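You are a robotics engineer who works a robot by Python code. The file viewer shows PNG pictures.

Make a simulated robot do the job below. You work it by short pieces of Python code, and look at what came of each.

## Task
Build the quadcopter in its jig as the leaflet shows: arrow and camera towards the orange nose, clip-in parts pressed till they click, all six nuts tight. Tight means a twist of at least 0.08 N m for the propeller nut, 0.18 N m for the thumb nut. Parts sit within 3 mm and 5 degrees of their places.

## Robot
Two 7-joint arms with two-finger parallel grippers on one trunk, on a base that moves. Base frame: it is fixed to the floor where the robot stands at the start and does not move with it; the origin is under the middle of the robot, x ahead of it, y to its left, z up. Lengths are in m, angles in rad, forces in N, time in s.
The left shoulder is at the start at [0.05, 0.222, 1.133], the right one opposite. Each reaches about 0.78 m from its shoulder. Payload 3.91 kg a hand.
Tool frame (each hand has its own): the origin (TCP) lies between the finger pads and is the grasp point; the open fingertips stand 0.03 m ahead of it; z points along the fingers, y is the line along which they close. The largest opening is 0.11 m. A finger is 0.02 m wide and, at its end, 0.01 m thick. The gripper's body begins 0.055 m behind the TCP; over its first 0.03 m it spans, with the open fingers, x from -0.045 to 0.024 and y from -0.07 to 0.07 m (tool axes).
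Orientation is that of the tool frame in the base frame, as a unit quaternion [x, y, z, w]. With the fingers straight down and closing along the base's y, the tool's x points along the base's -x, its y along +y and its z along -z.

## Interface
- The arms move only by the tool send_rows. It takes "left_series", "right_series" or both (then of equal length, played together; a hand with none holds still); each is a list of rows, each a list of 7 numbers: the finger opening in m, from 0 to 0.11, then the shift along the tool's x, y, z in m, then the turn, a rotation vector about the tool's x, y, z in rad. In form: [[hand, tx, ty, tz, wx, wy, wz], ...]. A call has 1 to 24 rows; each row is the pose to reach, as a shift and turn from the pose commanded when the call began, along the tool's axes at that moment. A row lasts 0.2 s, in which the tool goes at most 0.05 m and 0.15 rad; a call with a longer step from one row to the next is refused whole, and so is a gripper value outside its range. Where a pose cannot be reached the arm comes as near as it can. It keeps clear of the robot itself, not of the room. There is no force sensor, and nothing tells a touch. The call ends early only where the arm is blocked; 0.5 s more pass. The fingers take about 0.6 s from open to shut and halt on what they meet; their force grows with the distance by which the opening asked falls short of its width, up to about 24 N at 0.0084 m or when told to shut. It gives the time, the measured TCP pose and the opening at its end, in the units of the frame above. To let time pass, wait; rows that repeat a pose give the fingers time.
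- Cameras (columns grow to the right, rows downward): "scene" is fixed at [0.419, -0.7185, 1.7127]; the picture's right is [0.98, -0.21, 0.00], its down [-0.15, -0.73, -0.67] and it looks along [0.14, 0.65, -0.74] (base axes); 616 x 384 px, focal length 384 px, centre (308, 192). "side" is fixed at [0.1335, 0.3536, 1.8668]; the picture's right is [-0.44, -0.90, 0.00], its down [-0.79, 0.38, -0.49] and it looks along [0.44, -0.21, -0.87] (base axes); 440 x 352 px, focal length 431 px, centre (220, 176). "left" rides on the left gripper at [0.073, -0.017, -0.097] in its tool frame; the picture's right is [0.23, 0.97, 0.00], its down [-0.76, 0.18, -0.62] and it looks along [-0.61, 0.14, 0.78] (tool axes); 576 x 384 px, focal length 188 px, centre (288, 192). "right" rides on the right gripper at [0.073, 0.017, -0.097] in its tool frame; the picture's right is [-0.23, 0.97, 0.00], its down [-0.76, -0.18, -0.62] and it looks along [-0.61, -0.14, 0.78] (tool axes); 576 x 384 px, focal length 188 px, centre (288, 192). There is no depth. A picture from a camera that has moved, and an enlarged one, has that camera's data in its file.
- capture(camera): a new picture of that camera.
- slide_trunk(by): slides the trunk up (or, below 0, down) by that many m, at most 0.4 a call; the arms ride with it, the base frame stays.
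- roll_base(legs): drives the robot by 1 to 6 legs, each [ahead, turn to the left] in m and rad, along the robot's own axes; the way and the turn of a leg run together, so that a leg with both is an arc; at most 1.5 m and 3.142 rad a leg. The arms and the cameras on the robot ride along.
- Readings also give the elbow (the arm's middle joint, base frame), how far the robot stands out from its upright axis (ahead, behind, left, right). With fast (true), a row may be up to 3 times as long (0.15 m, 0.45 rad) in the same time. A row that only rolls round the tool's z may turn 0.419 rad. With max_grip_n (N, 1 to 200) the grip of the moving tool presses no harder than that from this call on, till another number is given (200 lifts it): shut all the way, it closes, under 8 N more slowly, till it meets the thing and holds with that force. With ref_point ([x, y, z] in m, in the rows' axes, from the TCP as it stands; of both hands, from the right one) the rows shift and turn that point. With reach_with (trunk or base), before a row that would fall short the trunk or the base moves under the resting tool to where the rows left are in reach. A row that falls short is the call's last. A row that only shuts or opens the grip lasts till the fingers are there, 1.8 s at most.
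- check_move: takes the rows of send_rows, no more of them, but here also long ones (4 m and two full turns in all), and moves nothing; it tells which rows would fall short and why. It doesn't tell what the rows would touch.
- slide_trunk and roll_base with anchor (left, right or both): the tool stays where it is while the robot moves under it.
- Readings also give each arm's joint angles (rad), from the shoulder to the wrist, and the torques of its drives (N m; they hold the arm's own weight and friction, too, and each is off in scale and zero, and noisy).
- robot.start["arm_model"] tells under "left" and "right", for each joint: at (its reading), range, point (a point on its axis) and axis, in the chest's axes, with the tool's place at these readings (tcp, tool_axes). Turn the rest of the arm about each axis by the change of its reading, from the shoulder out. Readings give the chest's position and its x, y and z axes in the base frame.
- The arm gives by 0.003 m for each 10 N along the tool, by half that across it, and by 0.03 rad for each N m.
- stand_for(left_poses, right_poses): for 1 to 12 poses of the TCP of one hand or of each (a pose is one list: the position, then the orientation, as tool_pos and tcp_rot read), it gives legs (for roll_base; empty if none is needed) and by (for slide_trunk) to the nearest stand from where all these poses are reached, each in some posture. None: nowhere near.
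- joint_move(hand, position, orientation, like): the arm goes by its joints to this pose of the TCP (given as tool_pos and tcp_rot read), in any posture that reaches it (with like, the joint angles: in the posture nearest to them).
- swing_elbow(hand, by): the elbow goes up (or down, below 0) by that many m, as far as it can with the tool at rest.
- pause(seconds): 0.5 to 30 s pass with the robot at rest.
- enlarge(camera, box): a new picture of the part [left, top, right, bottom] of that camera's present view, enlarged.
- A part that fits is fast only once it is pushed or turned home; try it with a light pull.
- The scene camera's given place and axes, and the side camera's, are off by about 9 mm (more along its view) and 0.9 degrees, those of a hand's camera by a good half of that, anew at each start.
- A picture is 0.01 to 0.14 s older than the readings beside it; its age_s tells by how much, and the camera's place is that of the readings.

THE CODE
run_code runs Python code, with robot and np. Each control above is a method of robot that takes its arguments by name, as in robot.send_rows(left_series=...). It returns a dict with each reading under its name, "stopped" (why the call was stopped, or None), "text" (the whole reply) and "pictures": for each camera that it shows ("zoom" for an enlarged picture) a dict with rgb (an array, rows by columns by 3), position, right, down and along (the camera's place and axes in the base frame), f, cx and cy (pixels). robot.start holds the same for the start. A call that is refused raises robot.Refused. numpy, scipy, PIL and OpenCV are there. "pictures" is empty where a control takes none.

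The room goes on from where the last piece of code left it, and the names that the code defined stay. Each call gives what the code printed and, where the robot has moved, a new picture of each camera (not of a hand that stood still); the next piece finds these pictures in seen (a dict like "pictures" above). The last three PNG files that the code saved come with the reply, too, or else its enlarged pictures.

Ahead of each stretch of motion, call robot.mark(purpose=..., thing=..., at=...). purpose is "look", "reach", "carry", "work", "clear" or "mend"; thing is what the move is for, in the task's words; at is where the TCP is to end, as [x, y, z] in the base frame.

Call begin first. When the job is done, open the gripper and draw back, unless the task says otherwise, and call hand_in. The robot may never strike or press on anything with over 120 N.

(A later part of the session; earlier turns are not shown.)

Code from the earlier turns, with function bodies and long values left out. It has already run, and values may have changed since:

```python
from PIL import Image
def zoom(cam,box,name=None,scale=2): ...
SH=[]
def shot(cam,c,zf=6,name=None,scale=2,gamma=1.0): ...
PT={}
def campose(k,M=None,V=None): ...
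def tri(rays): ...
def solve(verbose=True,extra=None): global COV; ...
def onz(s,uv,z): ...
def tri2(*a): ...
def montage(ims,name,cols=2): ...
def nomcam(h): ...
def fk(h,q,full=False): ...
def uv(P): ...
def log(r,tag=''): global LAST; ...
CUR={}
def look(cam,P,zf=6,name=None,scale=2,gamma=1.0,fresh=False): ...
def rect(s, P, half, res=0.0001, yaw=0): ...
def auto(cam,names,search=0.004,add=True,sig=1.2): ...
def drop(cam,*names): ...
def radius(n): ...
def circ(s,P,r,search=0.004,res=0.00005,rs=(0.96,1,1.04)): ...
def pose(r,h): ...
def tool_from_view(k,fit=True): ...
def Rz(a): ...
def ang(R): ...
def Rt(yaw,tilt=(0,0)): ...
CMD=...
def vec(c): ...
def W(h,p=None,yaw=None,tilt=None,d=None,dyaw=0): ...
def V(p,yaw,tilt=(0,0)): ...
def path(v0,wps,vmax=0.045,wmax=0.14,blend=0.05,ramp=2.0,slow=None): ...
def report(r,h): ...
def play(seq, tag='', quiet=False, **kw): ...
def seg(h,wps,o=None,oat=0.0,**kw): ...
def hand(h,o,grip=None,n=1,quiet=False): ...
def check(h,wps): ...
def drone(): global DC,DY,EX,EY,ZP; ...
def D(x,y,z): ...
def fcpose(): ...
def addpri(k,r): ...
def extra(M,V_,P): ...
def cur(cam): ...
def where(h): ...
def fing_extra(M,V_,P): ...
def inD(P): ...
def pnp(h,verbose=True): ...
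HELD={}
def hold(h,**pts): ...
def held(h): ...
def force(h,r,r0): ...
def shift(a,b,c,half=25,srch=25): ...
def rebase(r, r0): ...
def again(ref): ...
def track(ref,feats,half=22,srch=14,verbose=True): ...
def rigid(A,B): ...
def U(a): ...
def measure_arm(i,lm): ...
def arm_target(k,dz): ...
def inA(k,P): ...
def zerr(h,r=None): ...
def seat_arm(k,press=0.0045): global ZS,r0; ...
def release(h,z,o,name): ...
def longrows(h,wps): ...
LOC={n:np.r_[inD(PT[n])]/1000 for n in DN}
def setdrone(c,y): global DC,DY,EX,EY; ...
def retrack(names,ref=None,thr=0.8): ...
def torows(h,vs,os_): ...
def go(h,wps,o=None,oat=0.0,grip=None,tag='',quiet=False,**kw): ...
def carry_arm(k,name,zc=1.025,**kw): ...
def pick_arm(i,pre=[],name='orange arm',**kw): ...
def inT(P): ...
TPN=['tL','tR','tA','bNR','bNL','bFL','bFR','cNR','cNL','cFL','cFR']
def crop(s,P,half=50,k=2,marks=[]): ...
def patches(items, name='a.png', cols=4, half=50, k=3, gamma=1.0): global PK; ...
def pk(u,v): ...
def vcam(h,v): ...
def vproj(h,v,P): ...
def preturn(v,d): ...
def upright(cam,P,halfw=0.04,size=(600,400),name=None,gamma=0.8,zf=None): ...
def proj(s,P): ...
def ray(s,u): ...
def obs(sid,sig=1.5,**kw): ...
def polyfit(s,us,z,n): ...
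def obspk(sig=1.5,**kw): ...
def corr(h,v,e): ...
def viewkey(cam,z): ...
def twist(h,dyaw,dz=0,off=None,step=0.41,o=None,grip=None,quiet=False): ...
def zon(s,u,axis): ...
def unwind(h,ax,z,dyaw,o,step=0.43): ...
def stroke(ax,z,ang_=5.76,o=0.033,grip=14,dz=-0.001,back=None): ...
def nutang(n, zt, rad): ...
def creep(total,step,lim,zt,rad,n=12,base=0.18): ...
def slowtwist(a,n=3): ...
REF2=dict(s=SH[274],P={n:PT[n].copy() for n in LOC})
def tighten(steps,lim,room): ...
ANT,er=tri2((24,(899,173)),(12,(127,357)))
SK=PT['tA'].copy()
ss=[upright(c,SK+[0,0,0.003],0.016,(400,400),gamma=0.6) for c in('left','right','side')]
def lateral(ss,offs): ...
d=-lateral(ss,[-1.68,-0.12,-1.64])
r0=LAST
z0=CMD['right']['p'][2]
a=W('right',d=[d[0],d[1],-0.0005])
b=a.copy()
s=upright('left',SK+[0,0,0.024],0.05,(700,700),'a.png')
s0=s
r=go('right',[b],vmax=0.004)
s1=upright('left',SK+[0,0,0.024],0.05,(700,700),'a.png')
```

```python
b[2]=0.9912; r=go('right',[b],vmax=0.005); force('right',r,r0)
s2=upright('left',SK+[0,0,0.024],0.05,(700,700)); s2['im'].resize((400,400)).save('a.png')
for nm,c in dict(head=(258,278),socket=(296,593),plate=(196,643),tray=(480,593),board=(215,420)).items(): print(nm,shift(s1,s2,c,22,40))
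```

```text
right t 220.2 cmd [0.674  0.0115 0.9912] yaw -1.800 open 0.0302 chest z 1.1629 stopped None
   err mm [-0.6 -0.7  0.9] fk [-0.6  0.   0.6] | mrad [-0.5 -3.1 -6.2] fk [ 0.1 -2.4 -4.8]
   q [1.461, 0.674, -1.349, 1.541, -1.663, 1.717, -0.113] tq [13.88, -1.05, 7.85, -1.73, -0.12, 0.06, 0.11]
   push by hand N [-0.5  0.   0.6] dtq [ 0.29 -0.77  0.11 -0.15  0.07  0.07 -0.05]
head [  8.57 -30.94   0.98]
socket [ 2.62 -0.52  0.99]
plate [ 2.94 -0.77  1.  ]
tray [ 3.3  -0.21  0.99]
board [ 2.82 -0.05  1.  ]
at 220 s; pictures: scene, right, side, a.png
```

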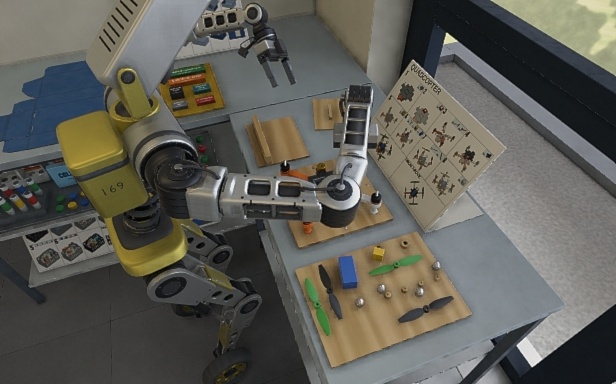

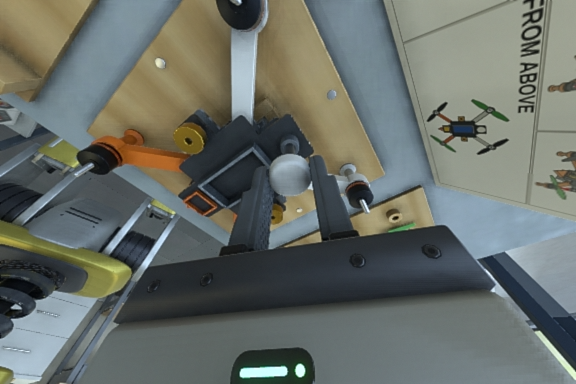

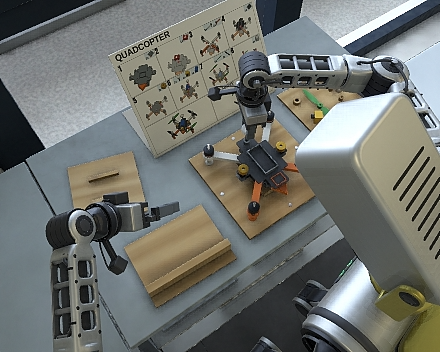

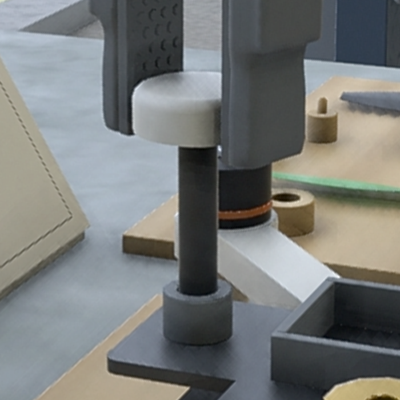

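```python
ax=SK+[0.0009,0.0015,0]
print('hover: top',zon(SH[387],(297,73),ax),'head bottom front',zon(SH[387],(330,181),ax+0.016*U(np.radians(122))),'mast bottom',zon(SH[387],(336,492),ax+0.0033*U(np.radians(122))),'socket top',zon(SH[387],(348,503),SK),'socket foot',zon(SH[387],(348,601),SK+0.0087*U(np.radians(122))))
print('pressed: head bottom front',zon(SH[399],(338,290),SK+0.016*U(np.radians(122))),'socket top',zon(SH[399],(343,506),SK),'foot',zon(SH[399],(343,604),SK+0.0087*U(np.radians(122))))
print('in holder: head bottom front',zon(SH[382],(300,245),ANT+0.016*U(np.radians(118))),'holder top',zon(SH[382],(300,402),ANT),'holder foot',zon(SH[382],(300,476),ANT+0.0105*U(np.radians(118))))
shot('side',(192,76),6,'a.png',2.5)
```

```text
hover: top 0.9878000171941851 head bottom front 0.9767533517393369 mast bottom 0.9267882992204284 socket top 0.9234862564791548 socket foot 0.9117697826192683
pressed: head bottom front 0.9626368792396207 socket top 0.9246654424273331 foot 0.9129403358503241
in holder: head bottom front 0.9074684557120111 holder top 0.8699142296418754 holder foot 0.8578326201441503
shot 402 side a.png
at 220 s; pictures: a.png
```

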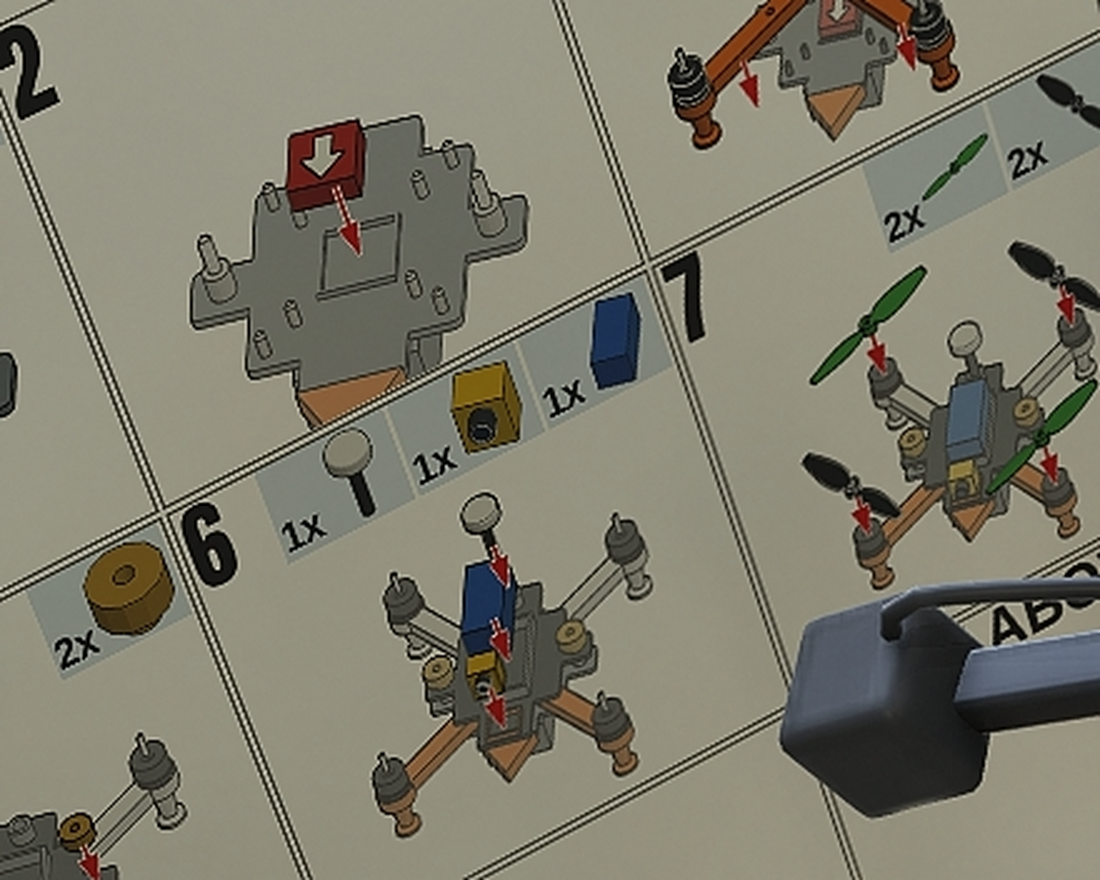

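```python
robot.mark(purpose='work',thing='antenna',at=[b[0],b[1],z0-0.016])
b[2]=z0-0.002; go('right',[b],vmax=0.008,quiet=True)
b[2]=z0-0.010; go('right',[b],vmax=0.005,quiet=True); print(zerr('right'))
if zerr('right')<0.003:
    b[2]=z0-0.0255; r=go('right',[b],vmax=0.005); force('right',r,r0)
    s1=upright('left',SK+[0,0,0.024],0.05,(700,700))
    b[2]=0.9872; r=go('right',[b],vmax=0.005); force('right',r,r0)
    s2=upright('left',SK+[0,0,0.024],0.05,(700,700))
    for nm,c in dict(head=(258,278),finger=(190,255),socket=(296,593),board=(215,420)).items(): print(nm,shift(s1,s2,c,18,40))
    b[2]=0.9912; v=W('right'); vs=path(v,[b],vmax=0.002)
    r=play({'right':([v,v]+vs,[0.0]*(len(vs)+2))},max_grip_n=3); force('right',r,r0)
    s3=upright('left',SK+[0,0,0.024],0.05,(700,700))
    for nm,c in dict(head=(258,278),finger=(190,255),socket=(296,593),board=(215,420)).items(): print(nm,shift(s1,s3,c,18,40))
    montage([x['im'].crop((150,100,550,680)) for x in(s1,s2,s3)],'a.png',3)
```

```text
0.0009722111863158522
right t 223.2 cmd [0.674  0.0115 0.9769] yaw -1.800 open 0.0302 chest z 1.1631 stopped None
   err mm [ 0.3 -0.  11.4] fk [ 1.5  0.2 10.3] | mrad [ 2.  -6.3 -4.6] fk [ 3.8 -8.  -3.3]
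   q [1.45, 0.675, -1.351, 1.541, -1.674, 1.703, -0.117] tq [5.93, -1.6, 2.83, -2.18, -0.24, -0.55, 0.12]
   push by hand N [  1.3   2.9 -17.8] dtq [-7.66 -1.32 -4.91 -0.6  -0.05 -0.54 -0.04]
right t 224.3 cmd [0.674  0.0115 0.9872] yaw -1.800 open 0.0302 chest z 1.1631 stopped None
   err mm [ 0.4 -0.1  1.2] fk [0.6 0.6 0.1] | mrad [ 0.7 -4.7 -3.4] fk [ 0.1 -3.  -2.6]
   q [1.452, 0.675, -1.351, 1.545, -1.67, 1.709, -0.113] tq [14.98, -0.36, 8.19, -1.23, -0.2, 0.21, 0.18]
   push by hand N [-0.5 -0.9  2.9] dtq [ 1.39 -0.08  0.45  0.35 -0.01  0.22  0.02]
head [10.05 -3.87  0.99]
finger [ 7.78 -3.68  1.  ]
socket [ 7.25 -4.19  0.97]
board [ 4.86 -2.98  0.99]
right t 225.7 cmd [0.674  0.0115 0.9912] yaw -1.800 open 0.0312 chest z 1.1632 stopped None
   err mm [ 0.9  0.2 -1.2] fk [ 0.8  0.2 -1.1] | mrad [ 0.5  5.3 -4.6] fk [ 1.1  5.6 -3.5]
   q [1.456, 0.674, -1.347, 1.538, -1.66, 1.717, -0.117] tq [16.07, 0.08, 9.41, -1.38, -0.33, -0.07, 0.14]
   push by hand N [ 0.8 -0.   5.3] dtq [ 2.48  0.36  1.67  0.2  -0.14 -0.06 -0.02]
head [17.71 -8.97  0.97]
finger [  8.86 -20.12   0.99]
socket [ 9.46 -9.48  0.97]
board [ 4.52 -3.71  0.99]
at 226 s; pictures: scene, side, a.png
```

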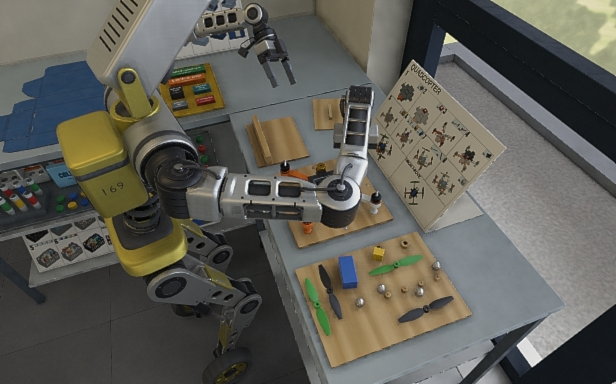

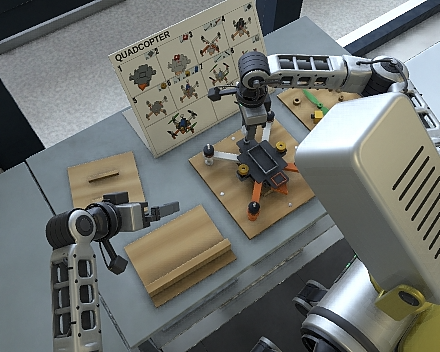

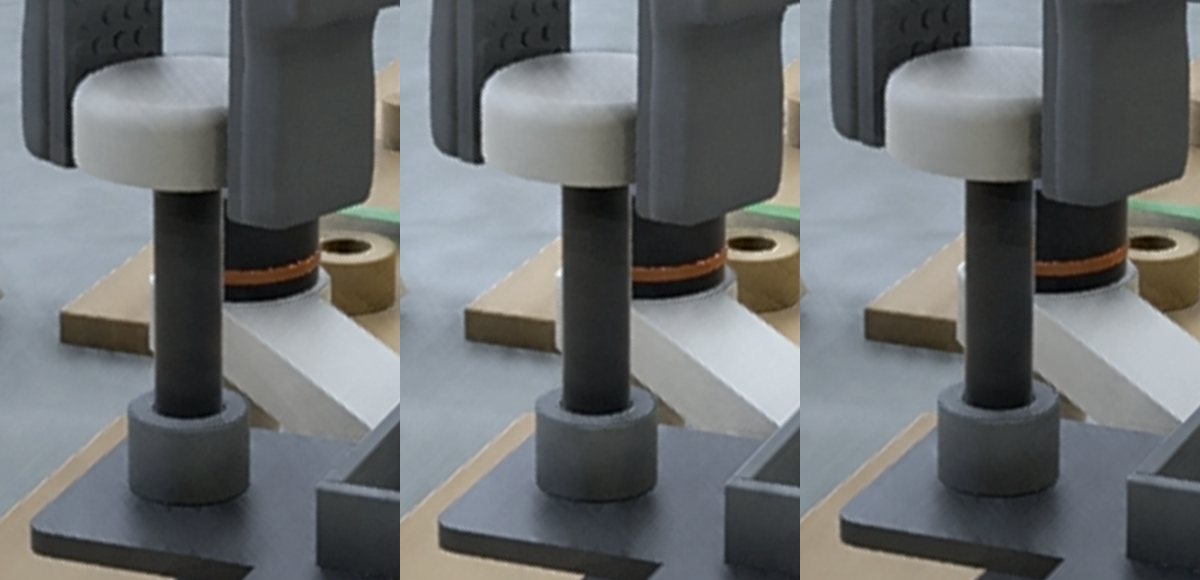

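```python
release('right',0.9892,0.044,'antenna')
cs=np.array([PT[n] for n in('camA','camB','camC','camD')]); CC=cs.mean(0)
e1=cs[1]-cs[0]+cs[2]-cs[3]; e2=cs[0]-cs[3]+cs[1]-cs[2]; aL=(np.arctan2(e1[1],e1[0])+np.pi/2+np.arctan2(e2[1],e2[0]))/2
print(CC,np.degrees(aL),np.linalg.norm(e1)/2,np.linalg.norm(e2)/2)
yC=aL-np.pi; g=np.r_[CC[:2],0.8577+0.010+0.03]
robot.mark(purpose='reach',thing='camera',at=list(g))
go('right',[W('right',d=[0,0,0.04]),V([g[0],g[1],1.01],yC),V([g[0],g[1],0.926],yC)],o=0.038,oat=0.4,slow=(0.01,0.015),blend=0.025)
look('right',CC,1.8,'a.png',2,0.9)
```

```text
[ 0.686  -0.2243  0.8848] 62.83941597698407 0.0256389572692353 0.021411967030303403
right t 229.1 cmd [ 0.686  -0.2243  0.926 ] yaw -2.045 open 0.0372 chest z 1.1633 stopped None
   err mm [0.6 0.6 1.7] fk [0.4 0.3 0.9] | mrad [ 0.   0.  -0.1] fk [ 0.3 -0.7 -1.9]
   q [1.264, 1.292, -1.349, 1.681, -1.662, 1.506, -0.339] tq [9.59, 2.27, 8.05, -1.47, -0.18, 0.08, 0.2]
shot 410 right a.png
at 229 s; pictures: scene, right, side, a.png
```

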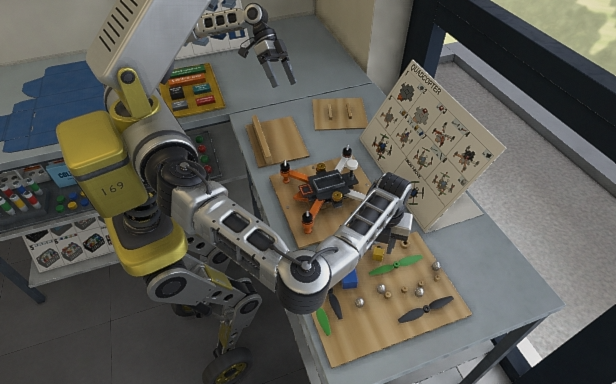

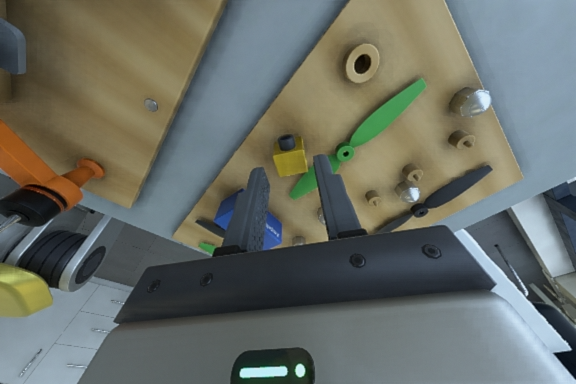

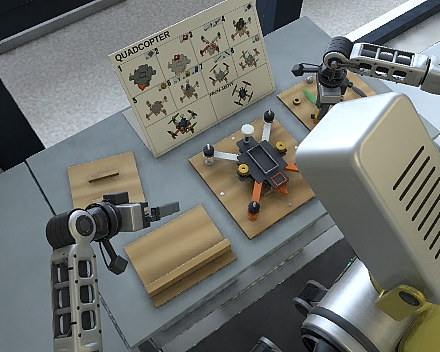

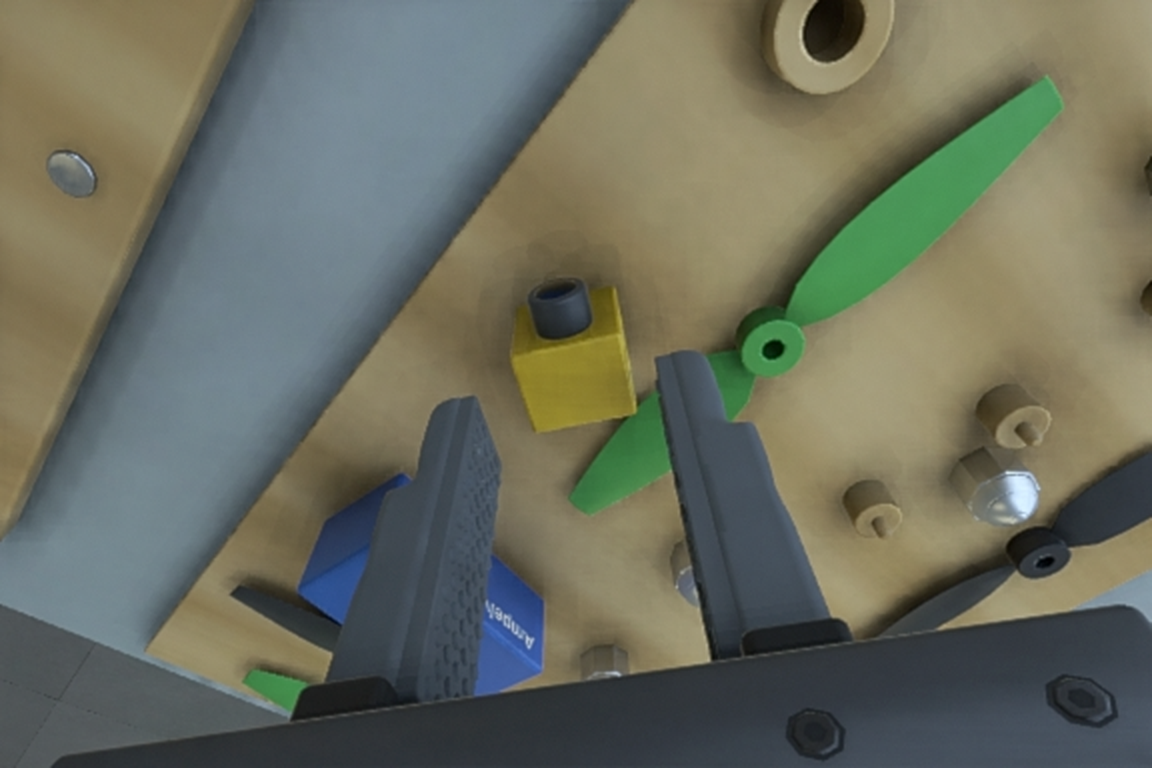

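```python
ims=auto('right',['G2','scR','K2']); obs(410,g2=(884,532),g3=(1034,441),camA=(511,355),camB=(626,333),camC=(637,413),camD=(536,433),sig=2); e=pnp('right')
g[2]=0.8577+0.012+0.03
v=V(g-np.r_[e[:2],0.001],yC-e[5]); a=v.copy(); a[2]+=0.02
go('right',[a,v],vmax=0.012,blend=0.003,quiet=True); hand('right',0.0,grip=200)
look('right',CC,3,'c.png',2,0.9); sg=SH[-1]
ims=auto('right',['G2','scR','K2']); pnp('right')
def retop(names):
    o,b=track(SH[274],{n:REF2['P'][n] for n in names}); ok=[n for n in o if o[n][1]>0.85]
    R,t=rigid([REF2['P'][n] for n in ok],[o[n][0] for n in ok])
    for n in TPN:
        if n in LOC: PT[n]=R@REF2['P'][n]+t
    global TPY; TPY=DY+np.arctan2(R[1,0],R[0,0]); print(np.degrees(TPY))
retop(['bFL','bFR','bNL','bNR','cFL','cNR','cNL','cFR'])
```

```text
pnp {'G2': 0.6, 'scR': 0.4, 'K2': 0.6, 'g2': 1.4, 'g3': 0.5, 'camA': 1.4, 'camB': 2.5, 'camC': 0.6, 'camD': 0.6}
right true [ 0.6856 -0.2238  0.9269] true-cmd mm/mrad [-0.5  0.5  0.9  0.2  0.3 -2.4]
right t 230.9 cmd [ 0.6865 -0.2248  0.8987] yaw -2.042 open 0.0252 chest z 1.1633 stopped None
   err mm [-1.3 -0.9  0.8] fk [ 0.5 -0.5  0.2] | mrad [-2.1  3.4 -2.5] fk [ 1.   1.3 -4.6]
   q [1.21, 1.279, -1.37, 1.656, -1.684, 1.435, -0.347] tq [9.44, 2.14, 7.84, -1.51, -0.16, 0.02, 0.16]
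shot 416 right c.png
pnp {'G2': 18.5, 'scR': 0.6, 'K2': 7.0}
right true [ 0.6855 -0.2261  0.8997] true-cmd mm/mrad [ -1.1  -1.3   1.   -0.7   3.4 -15.1]
   bFL [ 1.05 -0.38] 0.95;   bFR [ 0.47 -0.51] 0.93;   bNL [0.92 0.71] 0.98;   bNR [0.32 0.6 ] 0.97;   cFL [0.82 0.86] 0.96;   cNR [0.36 1.22] 0.95;   cNL [0.75 1.28] 0.95;   cFR [0.44 0.87] 0.96;
8.45688054595336
at 231 s; pictures: scene, right, side, c.png
```

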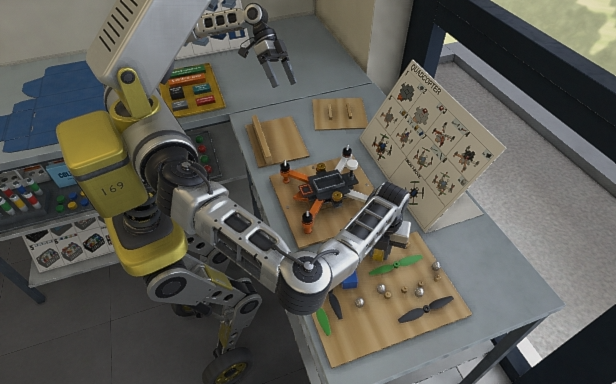

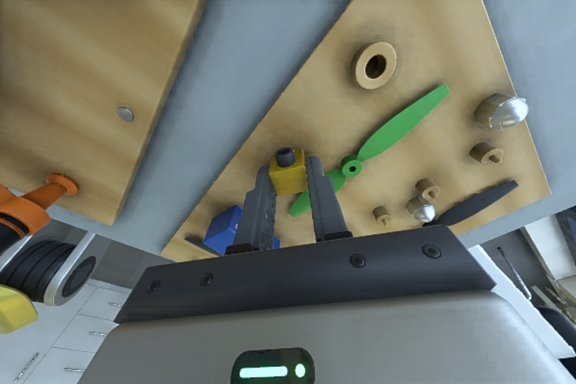

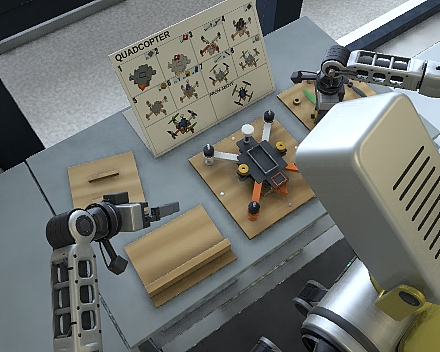

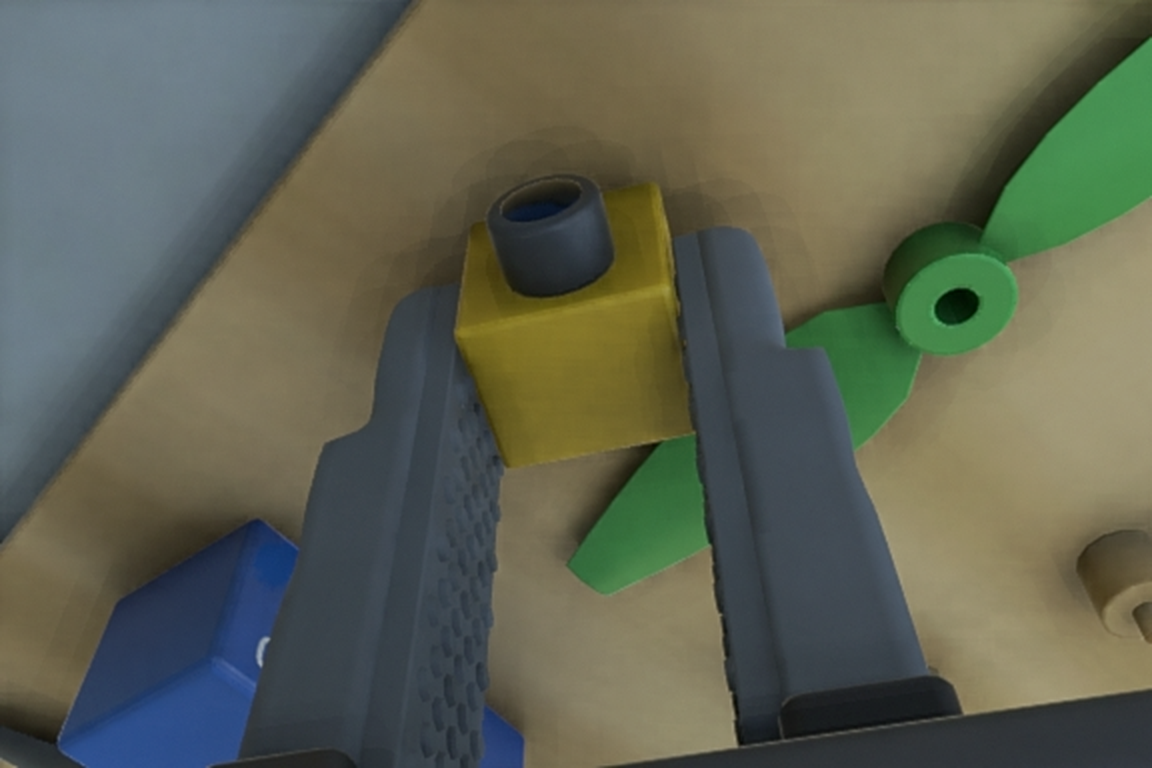

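```python
drop('right','K2'); obs(416,g2=(1152,640),sig=6); drop('right','g2'); pnp('right')
p,R=tool_from_view(CUR['right']['view']); zt=CC[2]
top=[R.T@(onz(sg,u,zt)-p) for u in[(455,334),(674,281),(507,467)]]; bot=[R.T@(onz(sg,u,0.8579)-p) for u in[(470,226),(657,181)]]
print(np.round(1000*np.array(top+bot),2))
o,b=track(SH[24],{'G2':PT['G2'],'tip':onz(SH[24],(432,668),0.864)},half=25)
Image.new('RGB',(8,8)).save('a.png')
```

```text
pnp {'G2': 0.3, 'scR': 0.3}
right true [ 0.6862 -0.2254  0.8994] true-cmd mm/mrad [-0.3 -0.6  0.7 -1.   2.4 -4.5]
[[ 11.68 -12.86  14.6 ]
 [ 12.78  13.14  14.56]
 [ -9.22 -12.33  14.64]
 [ 11.42 -12.98  41.54]
 [ 12.04  12.79  41.49]]
   G2 [0.02 0.07] 0.99;   tip [0.02 0.14] 0.94;
at 231 s; pictures: a.png
```

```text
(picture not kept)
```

```python
HELD['right']={'b':np.array([0.00115,0,0.0415])}
CS=np.mean([PT[n] for n in('cNR','cNL','cFL','cFR')],0); print(CS)
yaw=TPY+0.005; tg=V(CS+[0,0,0.003]-Rt(yaw)@HELD['right']['b']-[0.0003,0.0003,0.0008],yaw); print(tg)
robot.mark(purpose='carry',thing='camera',at=[tg[0],tg[1],tg[2]-0.008])
r=go('right',[W('right',d=[0,0,0.105]),V([tg[0],tg[1],1.01],yaw),tg],blend=0.035,slow=(0.01,0.012),wmax=0.22)
look('right',CS,2.2,'b.png',2,0.75)
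upright('left',CS+[0,0,0.008],0.03,(750,600),'a.png',0.7)
```

```text
[ 0.5404 -0.0071  0.9166]
[ 0.5413 -0.0072  0.9603  0.      0.      0.1526]
right t 234.4 cmd [ 0.5413 -0.0072  0.9603] yaw 0.153 open 0.0249 chest z 1.1617 stopped None
   err mm [ 0.3  0.4 -0.2] fk [0.4 1.5 0.5] | mrad [-4.  -0.3 -2.4] fk [-3.8  0.3 -3.6]
   q [1.377, 0.822, -1.388, 2.11, -1.663, 1.676, -1.646] tq [10.79, 0.15, 7.15, -1.28, -0.19, -0.05, 0.2]
shot 424 right b.png
shot 426 left a.png
at 234 s; pictures: scene, right, side, b.png, a.png
```

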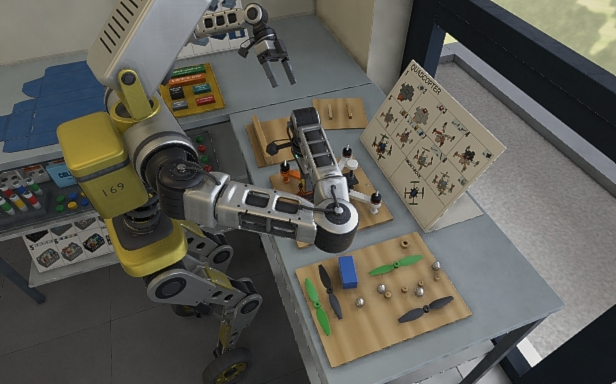

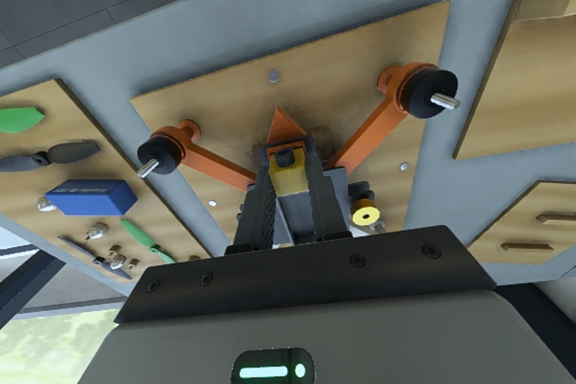

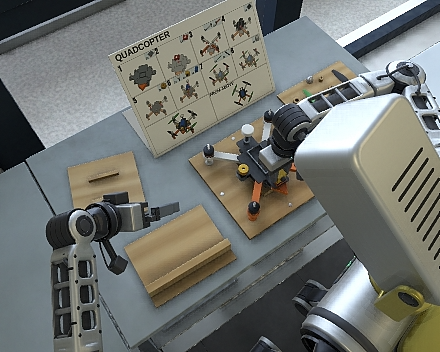

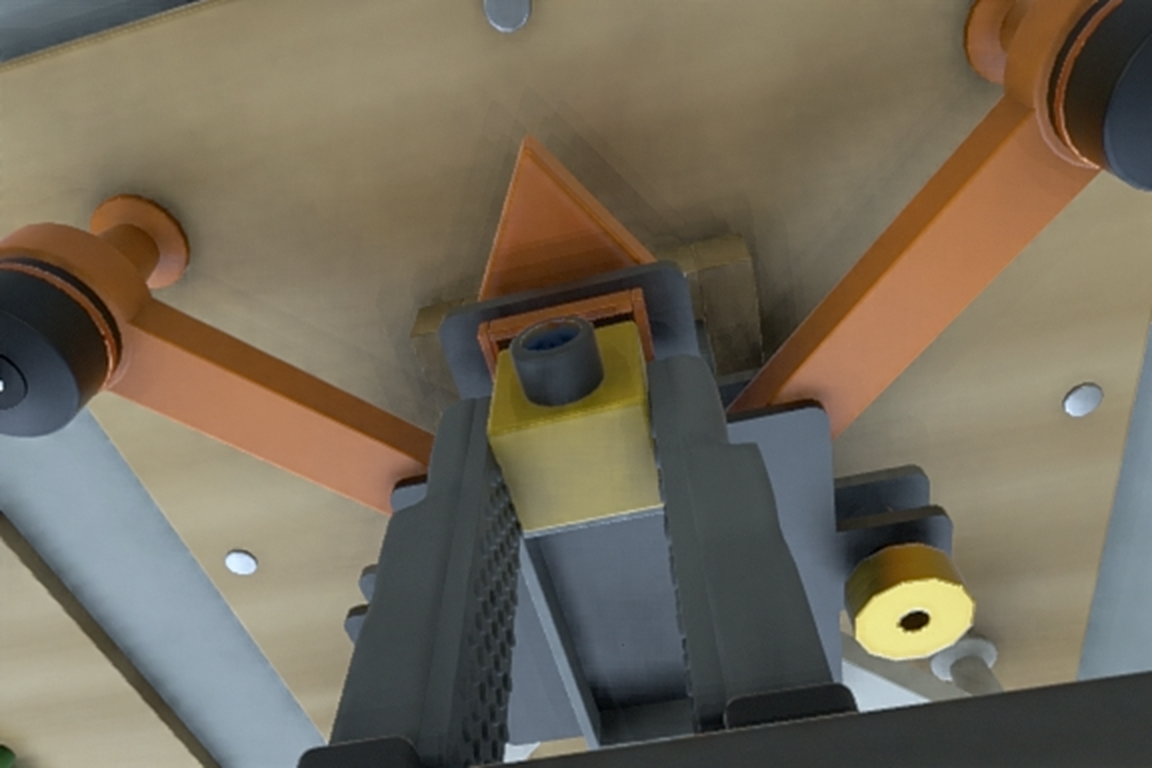

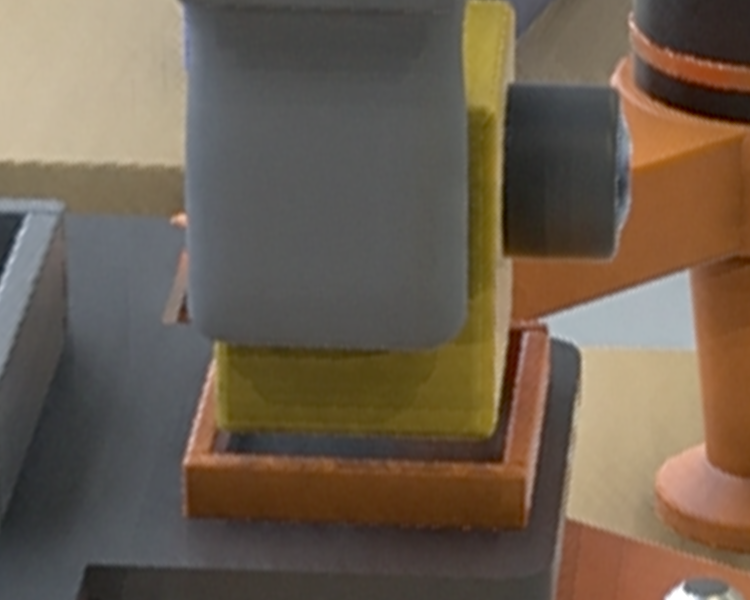

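```python
ims=auto('right',['scN','scL','scR']); pnp('right')
def inP(P): return np.round(1000*Rz(-TPY)@(np.array(P)-CS),2)
hb=held('right')['b']; print('block bottom centre',inP(hb))
s=upright('right',CS+[-0.012,-0.002,0.001],0.022,(880,600),'a.png',0.7)
for n in('cNR','cNL'): print(n,proj(s,PT[n]))
p,R=tool_from_view(CUR['right']['view']); print([proj(s,p+R@[0.01175,y,0.0415]) for y in(-0.0128,0.0128)])
```

```text
pnp {'scN': 0.8, 'scL': 0.6, 'scR': 1.0}
right true [ 0.5423 -0.0066  0.9597] true-cmd mm/mrad [ 1.1  0.6 -0.6 -2.7 -0.4 -3.5]
block bottom centre [0.8  0.08 1.58]
shot 432 right a.png
cNR [[736.5978 263.8406]]
cNL [[140.4871 406.0099]]
[array([[666.7966, 196.6613]]), array([[172.9379, 313.9471]])]
at 234 s; pictures: a.png
```

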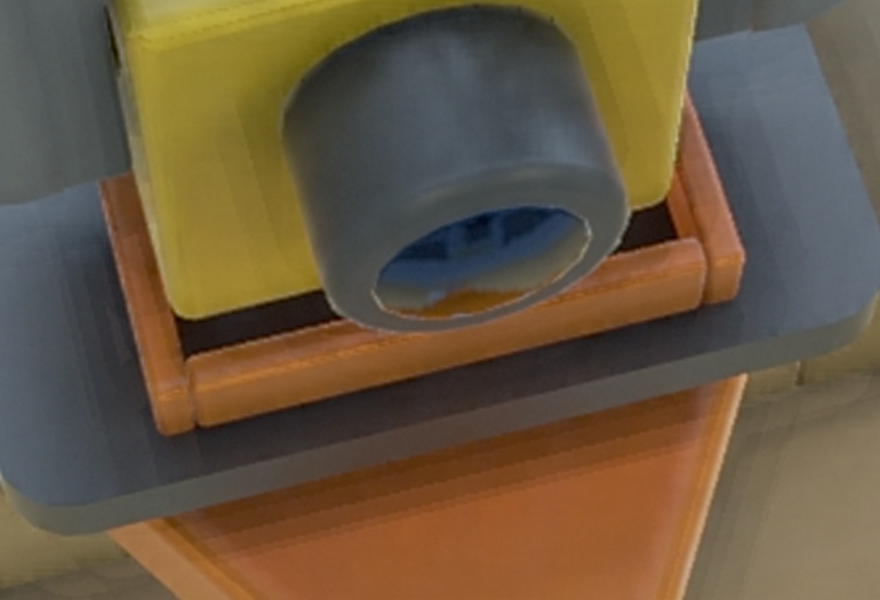

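```python
def clip(name,d,gap,Pview,halfw,feats,inter,press=0.0102,pull=0.0035):
    global r0,ZS,CL
    r0=LAST; z0=CMD['right']['p'][2]; ZS=z0-gap
    a=W('right',d=[d[0],d[1],-0.0003]); b=a.copy(); b[2]=ZS+inter
    go('right',[a,b],vmax=0.003,blend=0.001,quiet=True); print('zerr',zerr('right'))
    if zerr('right')>0.003: report(LAST,'right'); upright('left',Pview,halfw,(750,600),'a.png',0.7); return False
    robot.mark(purpose='work',thing=name,at=[b[0],b[1],ZS])
    b[2]=ZS-press; r=go('right',[b],vmax=0.005); force('right',r,r0)
    s1=upright('left',Pview,halfw,(750,600),None,0.7)
    b[2]=ZS; go('right',[b],vmax=0.005,quiet=True)
    b[2]=ZS+pull; v=W('right'); vs=path(v,[b],vmax=0.002)
    r=play({'right':([v,v]+vs,[0.0]*(len(vs)+2))},max_grip_n=3); force('right',r,r0)
    s2=upright('left',Pview,halfw,(750,600),None,0.7); CL=(s1,s2)
    for nm,c in feats.items(): print(nm,shift(s1,s2,c,20,50))
    montage([s1['im'],s2['im']],'a.png',2); return True
clip('camera',-0.0004*Rz(TPY)[:,1],0.0067,CS+[0,0,0.008],0.03,dict(lens=(610,325),finger=(200,400),socket=(525,520),foot=(680,500)),0.001)
```

```text
zerr 0.0033777578506063444
right t 235.3 cmd [ 0.5413 -0.0076  0.9546] yaw 0.153 open 0.0249 chest z 1.1618 stopped None
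   err mm [0.4 0.3 3.4] fk [0.4 1.8 3.3] | mrad [-2.  -0.1 -4.4] fk [-1.6 -0.7 -6.1]
   q [1.37, 0.824, -1.391, 2.11, -1.672, 1.669, -1.646] tq [9.14, -0.05, 6.15, -1.46, -0.29, -0.27, 0.11]
shot 434 left a.png
at 235 s; pictures: scene, side, a.png
```

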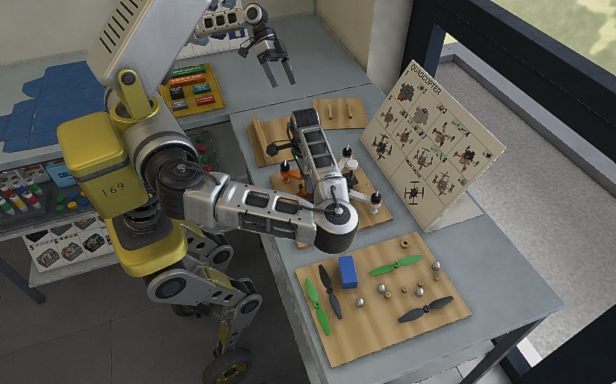

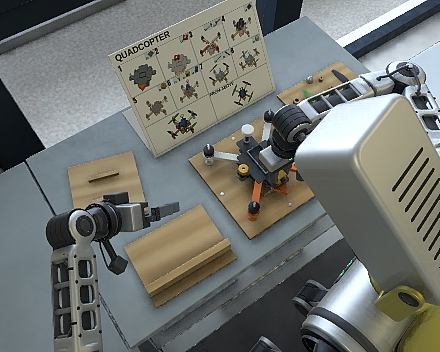

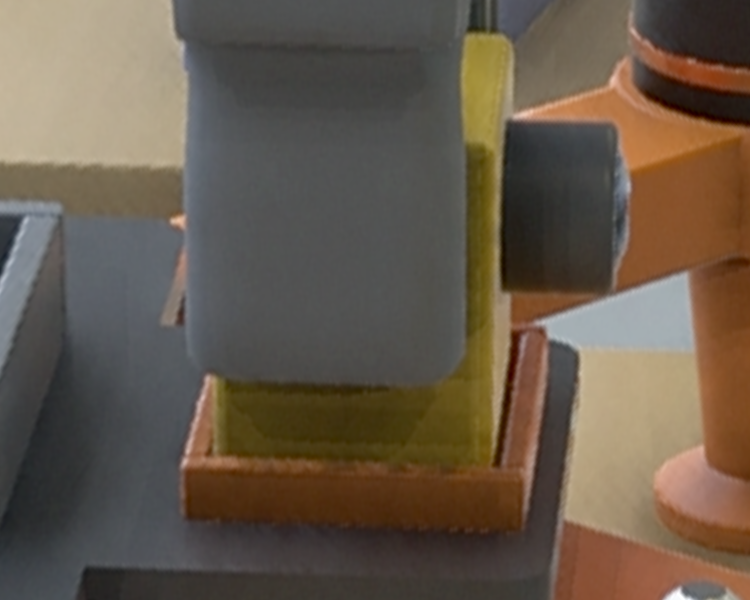

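```python
ims=auto('right',['scN','scL','scR']); pnp('right'); print('block bottom centre',inP(held('right')['b']))
s=upright('right',CS+[-0.012,-0.002,0.001],0.022,(880,600),'a.png',0.7)
s=upright('side',CS+[0,0,0.001],0.03,(600,500),'b.png',0.7)
print('left view: block bottom z at hover',zon(SH[426],(356,436),CS+0.0128*Rz(TPY)[:,1]),'rim',zon(SH[426],(356,468),CS+0.0154*Rz(TPY)[:,1]),'wall foot',zon(SH[426],(356,524),CS+0.0154*Rz(TPY)[:,1]))
```

```text
pnp {'scN': 0.4, 'scL': 0.1, 'scR': 0.5}
right true [ 0.5424 -0.0066  0.9569] true-cmd mm/mrad [ 1.1  1.   2.3 -2.  -0.1 -5.5]
block bottom centre [ 0.86  0.08 -1.24]
shot 440 right a.png
shot 442 side b.png
left view: block bottom z at hover 0.9195094145312724 rim 0.917931177791973 wall foot 0.9131254714396025
at 235 s; pictures: a.png, b.png
```

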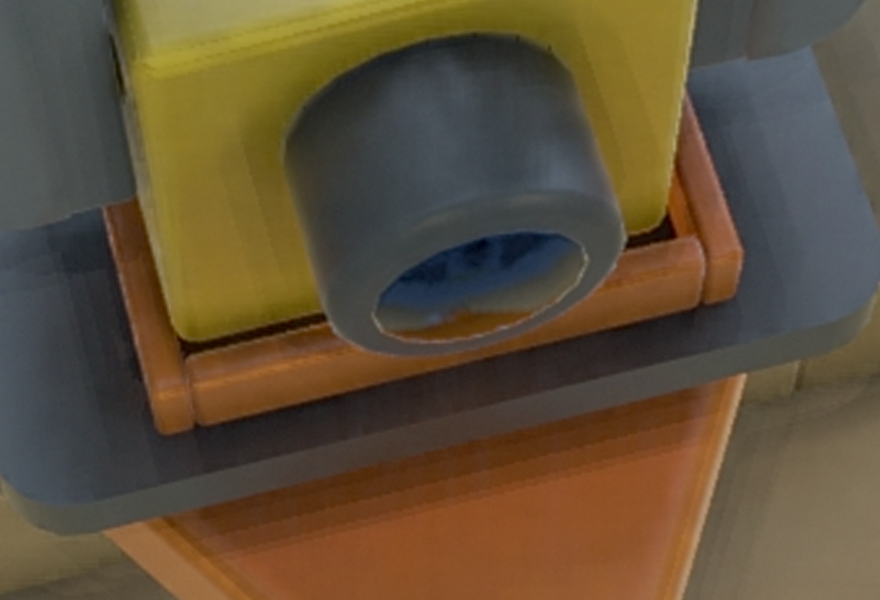

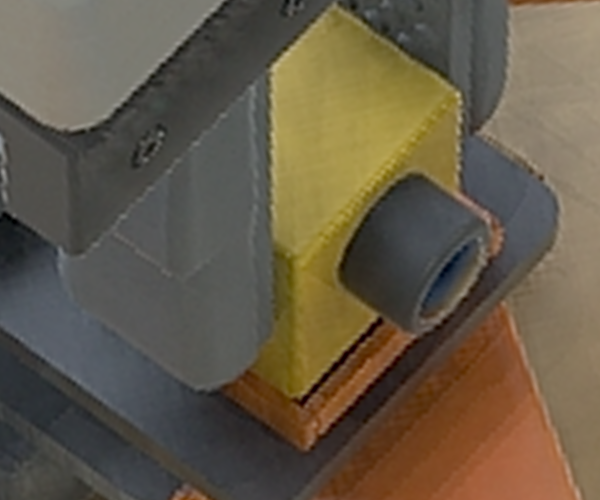

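```python
def press_pull(name,Pview,halfw,feats,press=0.0102,pull=0.0035):
    global CL
    b=W('right'); robot.mark(purpose='work',thing=name,at=[b[0],b[1],ZS])
    b[2]=ZS-press; r=go('right',[b],vmax=0.005); force('right',r,r0)
    s1=upright('left',Pview,halfw,(600,480),None,0.7); CL=(s1,)
    if zerr('right')>press+0.0025: s1['im'].save('a.png'); print('not down'); return False
    b[2]=ZS; go('right',[b],vmax=0.005,quiet=True)
    b[2]=ZS+pull; v=W('right'); vs=path(v,[b],vmax=0.002)
    r=play({'right':([v,v]+vs,[0.0]*(len(vs)+2))},max_grip_n=3); force('right',r,r0)
    s2=upright('left',Pview,halfw,(600,480),None,0.7); CL=(s1,s2)
    for nm,c in feats.items(): print(nm,shift(s1,s2,c,18,40))
    montage([s1['im'],s2['im']],'a.png',2); return True
press_pull('camera',CS+[0,0,0.008],0.03,dict(lens=(488,260),finger=(160,325),socket=(420,418),foot=(535,400)))
```

```text
right t 236.4 cmd [ 0.5413 -0.0076  0.9434] yaw 0.153 open 0.0249 chest z 1.1618 stopped None
   err mm [1.  0.5 9.7] fk [ 0.9 -0.9 10.6] | mrad [-2.  -0.2 -2.4] fk [-2.1 -2.5 -5.6]
   q [1.361, 0.826, -1.396, 2.108, -1.684, 1.662, -1.651] tq [5.54, -0.94, 2.83, -2.26, -0.62, -0.67, 0.19]
   push by hand N [  1.9   3.6 -18.4] dtq [-5.25 -1.09 -4.32 -0.98 -0.43 -0.62 -0.01]
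right t 238.8 cmd [ 0.5413 -0.0076  0.9571] yaw 0.153 open 0.0259 chest z 1.165 stopped None
   err mm [1.2 0.8 1.9] fk [1.5 1.5 1.9] | mrad [-2.1  1.8 -2.4] fk [-0.5  1.7 -4.4]
   q [1.374, 0.827, -1.403, 2.11, -1.672, 1.658, -1.649] tq [11.27, -0.55, 7.33, -1.29, -0.08, 0.09, 0.15]
   push by hand N [-0.6 -0.5  1.6] dtq [ 0.48 -0.7   0.18 -0.01  0.11  0.14 -0.05]
lens [-19.      40.       0.7611]
finger [ 21.13 -39.52   0.8 ]
socket [11.1  -6.83  0.95]
foot [10.67 -1.7   0.98]
at 239 s; pictures: scene, side, a.png
```

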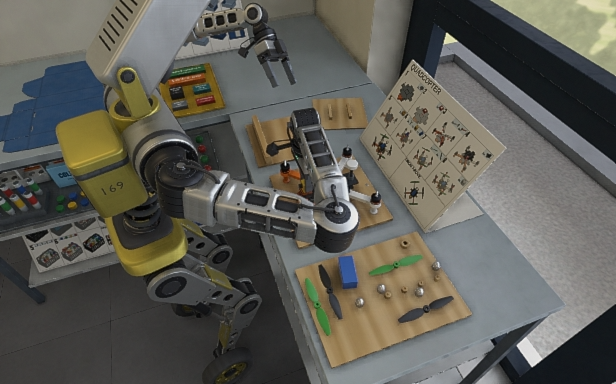

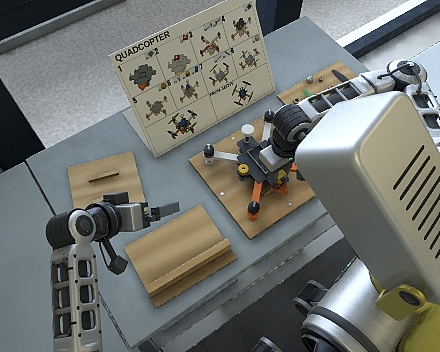

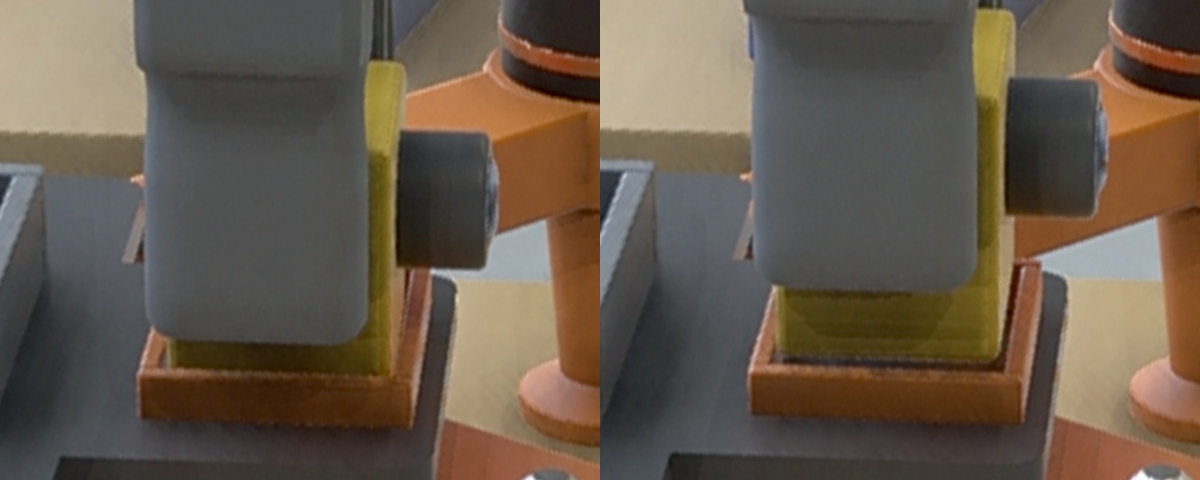

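```python
def press_pull(name,Pview,halfw,feats,press=0.0105,pull=0.003,grip=2):
    global CL
    b=W('right'); robot.mark(purpose='work',thing=name,at=[b[0],b[1],ZS])
    b[2]=ZS-press; r=go('right',[b],vmax=0.004,grip=200); force('right',r,r0)
    s1=upright('left',Pview,halfw,(600,480),None,0.7); CL=(s1,)
    if zerr('right')>press+0.0025: s1['im'].save('a.png'); print('not down'); return False
    b[2]=ZS-0.003; r=go('right',[b],vmax=0.004); force('right',r,r0)
    b[2]=ZS+pull; v=W('right'); vs=path(v,[b],vmax=0.0015)
    r=play({'right':([v]*3+vs,[0.0]*(len(vs)+3))},max_grip_n=grip); force('right',r,r0)
    s2=upright('left',Pview,halfw,(600,480),None,0.7); CL=(s1,s2)
    for nm,c in feats.items(): print(nm,shift(s1,s2,c,14,60))
    montage([s1['im'],s2['im']],'a.png',2); return True
v=W('right'); b=v.copy(); b[2]=ZS+0.014
vs=path(v,[b],vmax=0.005); play({'right':([v]+vs,[0.0]*(len(vs)+1))},max_grip_n=200)
s=upright('left',CS+[0,0,0.008],0.03,(600,480),'b.png',0.7)
s=upright('right',CS+[-0.012,-0.002,0.004],0.024,(660,480),'c.png',0.7)
```

```text
right t 240.1 cmd [ 0.5413 -0.0076  0.9676] yaw 0.153 open 0.0251 chest z 1.165 stopped None
   err mm [1.5 1.1 1. ] fk [2.1 1.6 1.5] | mrad [-2.1  1.8 -2.4] fk [-2.7  2.1 -5.8]
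   q [1.393, 0.824, -1.388, 2.108, -1.646, 1.679, -1.646] tq [11.19, -0.52, 7.41, -1.73, -0.12, 0.04, 0.15]
shot 448 left b.png
shot 451 right c.png
at 240 s; pictures: scene, right, side, b.png, c.png
```

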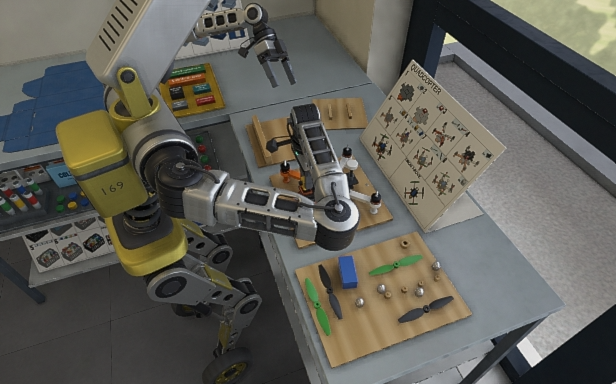

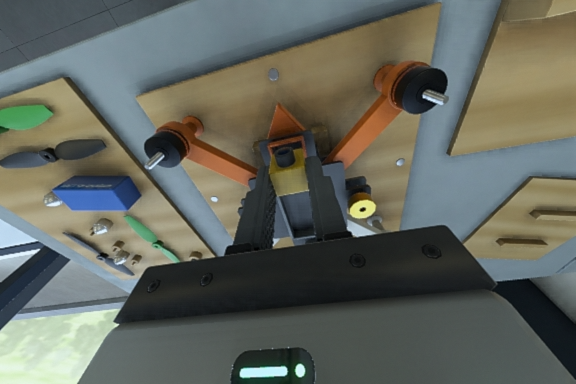

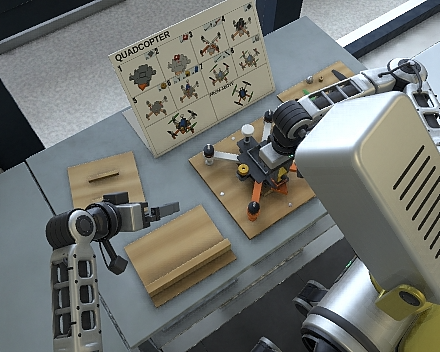

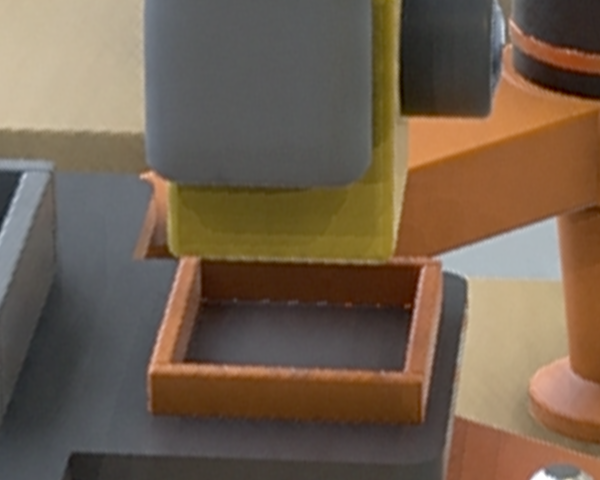

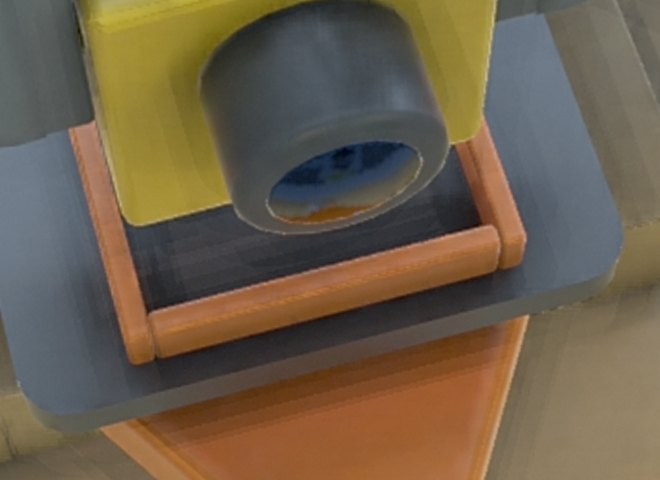

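```python
ims=auto('right',['scN','scL','scR']); pnp('right'); hb=held('right')['b']
s=SH[451]; zr=CS[2]
cL,cR=onz(s,(123,347),zr),onz(s,(526,240),zr); bL,bR=onz(s,(121,227),hb[2]),onz(s,(481,141),hb[2])
off=(inP((bL+bR)/2)-inP((cL+cR)/2))[:2]-[2.95,0]; print(inP(cL),inP(cR),inP(bL),inP(bR),off)
d=Rz(TPY)@[-0.0005,-np.clip(off[1],-1,1)/1000,0]
a=W('right',d=d+[0,0,-0.004]); b=a.copy(); b[2]=ZS-0.001
r=go('right',[a,b],vmax=0.004,blend=0.001); force('right',r,r0)
s=upright('left',CS+[0,0,0.008],0.03,(600,480),'b.png',0.7)
```

```text
pnp {'scN': 0.7, 'scL': 0.6, 'scR': 1.2}
right true [ 0.5426 -0.0062  0.9692] true-cmd mm/mrad [ 1.3  1.4  1.6 -2.5  2.3 -4.1]
[-13.87  15.46   0.  ] [-13.72 -15.51   0.  ] [-9.79 13.62 11.12] [-10.2  -12.39  11.12] [0.85 0.64]
right t 241.4 cmd [ 0.5409 -0.0083  0.9526] yaw 0.153 open 0.0251 chest z 1.165 stopped None
   err mm [1.1 1.4 1.5] fk [1.4 1.2 1.7] | mrad [-2.1  1.8 -2.4] fk [-2.8  4.1 -4.7]
   q [1.363, 0.829, -1.407, 2.11, -1.682, 1.653, -1.651] tq [10.4, -0.02, 7.14, -1.17, -0.27, 0.02, 0.14]
   push by hand N [ 0.3 -0.2 -0.6] dtq [-0.39 -0.17 -0.01  0.11 -0.08  0.07 -0.06]
shot 457 left b.png
at 241 s; pictures: scene, right, side, b.png
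```

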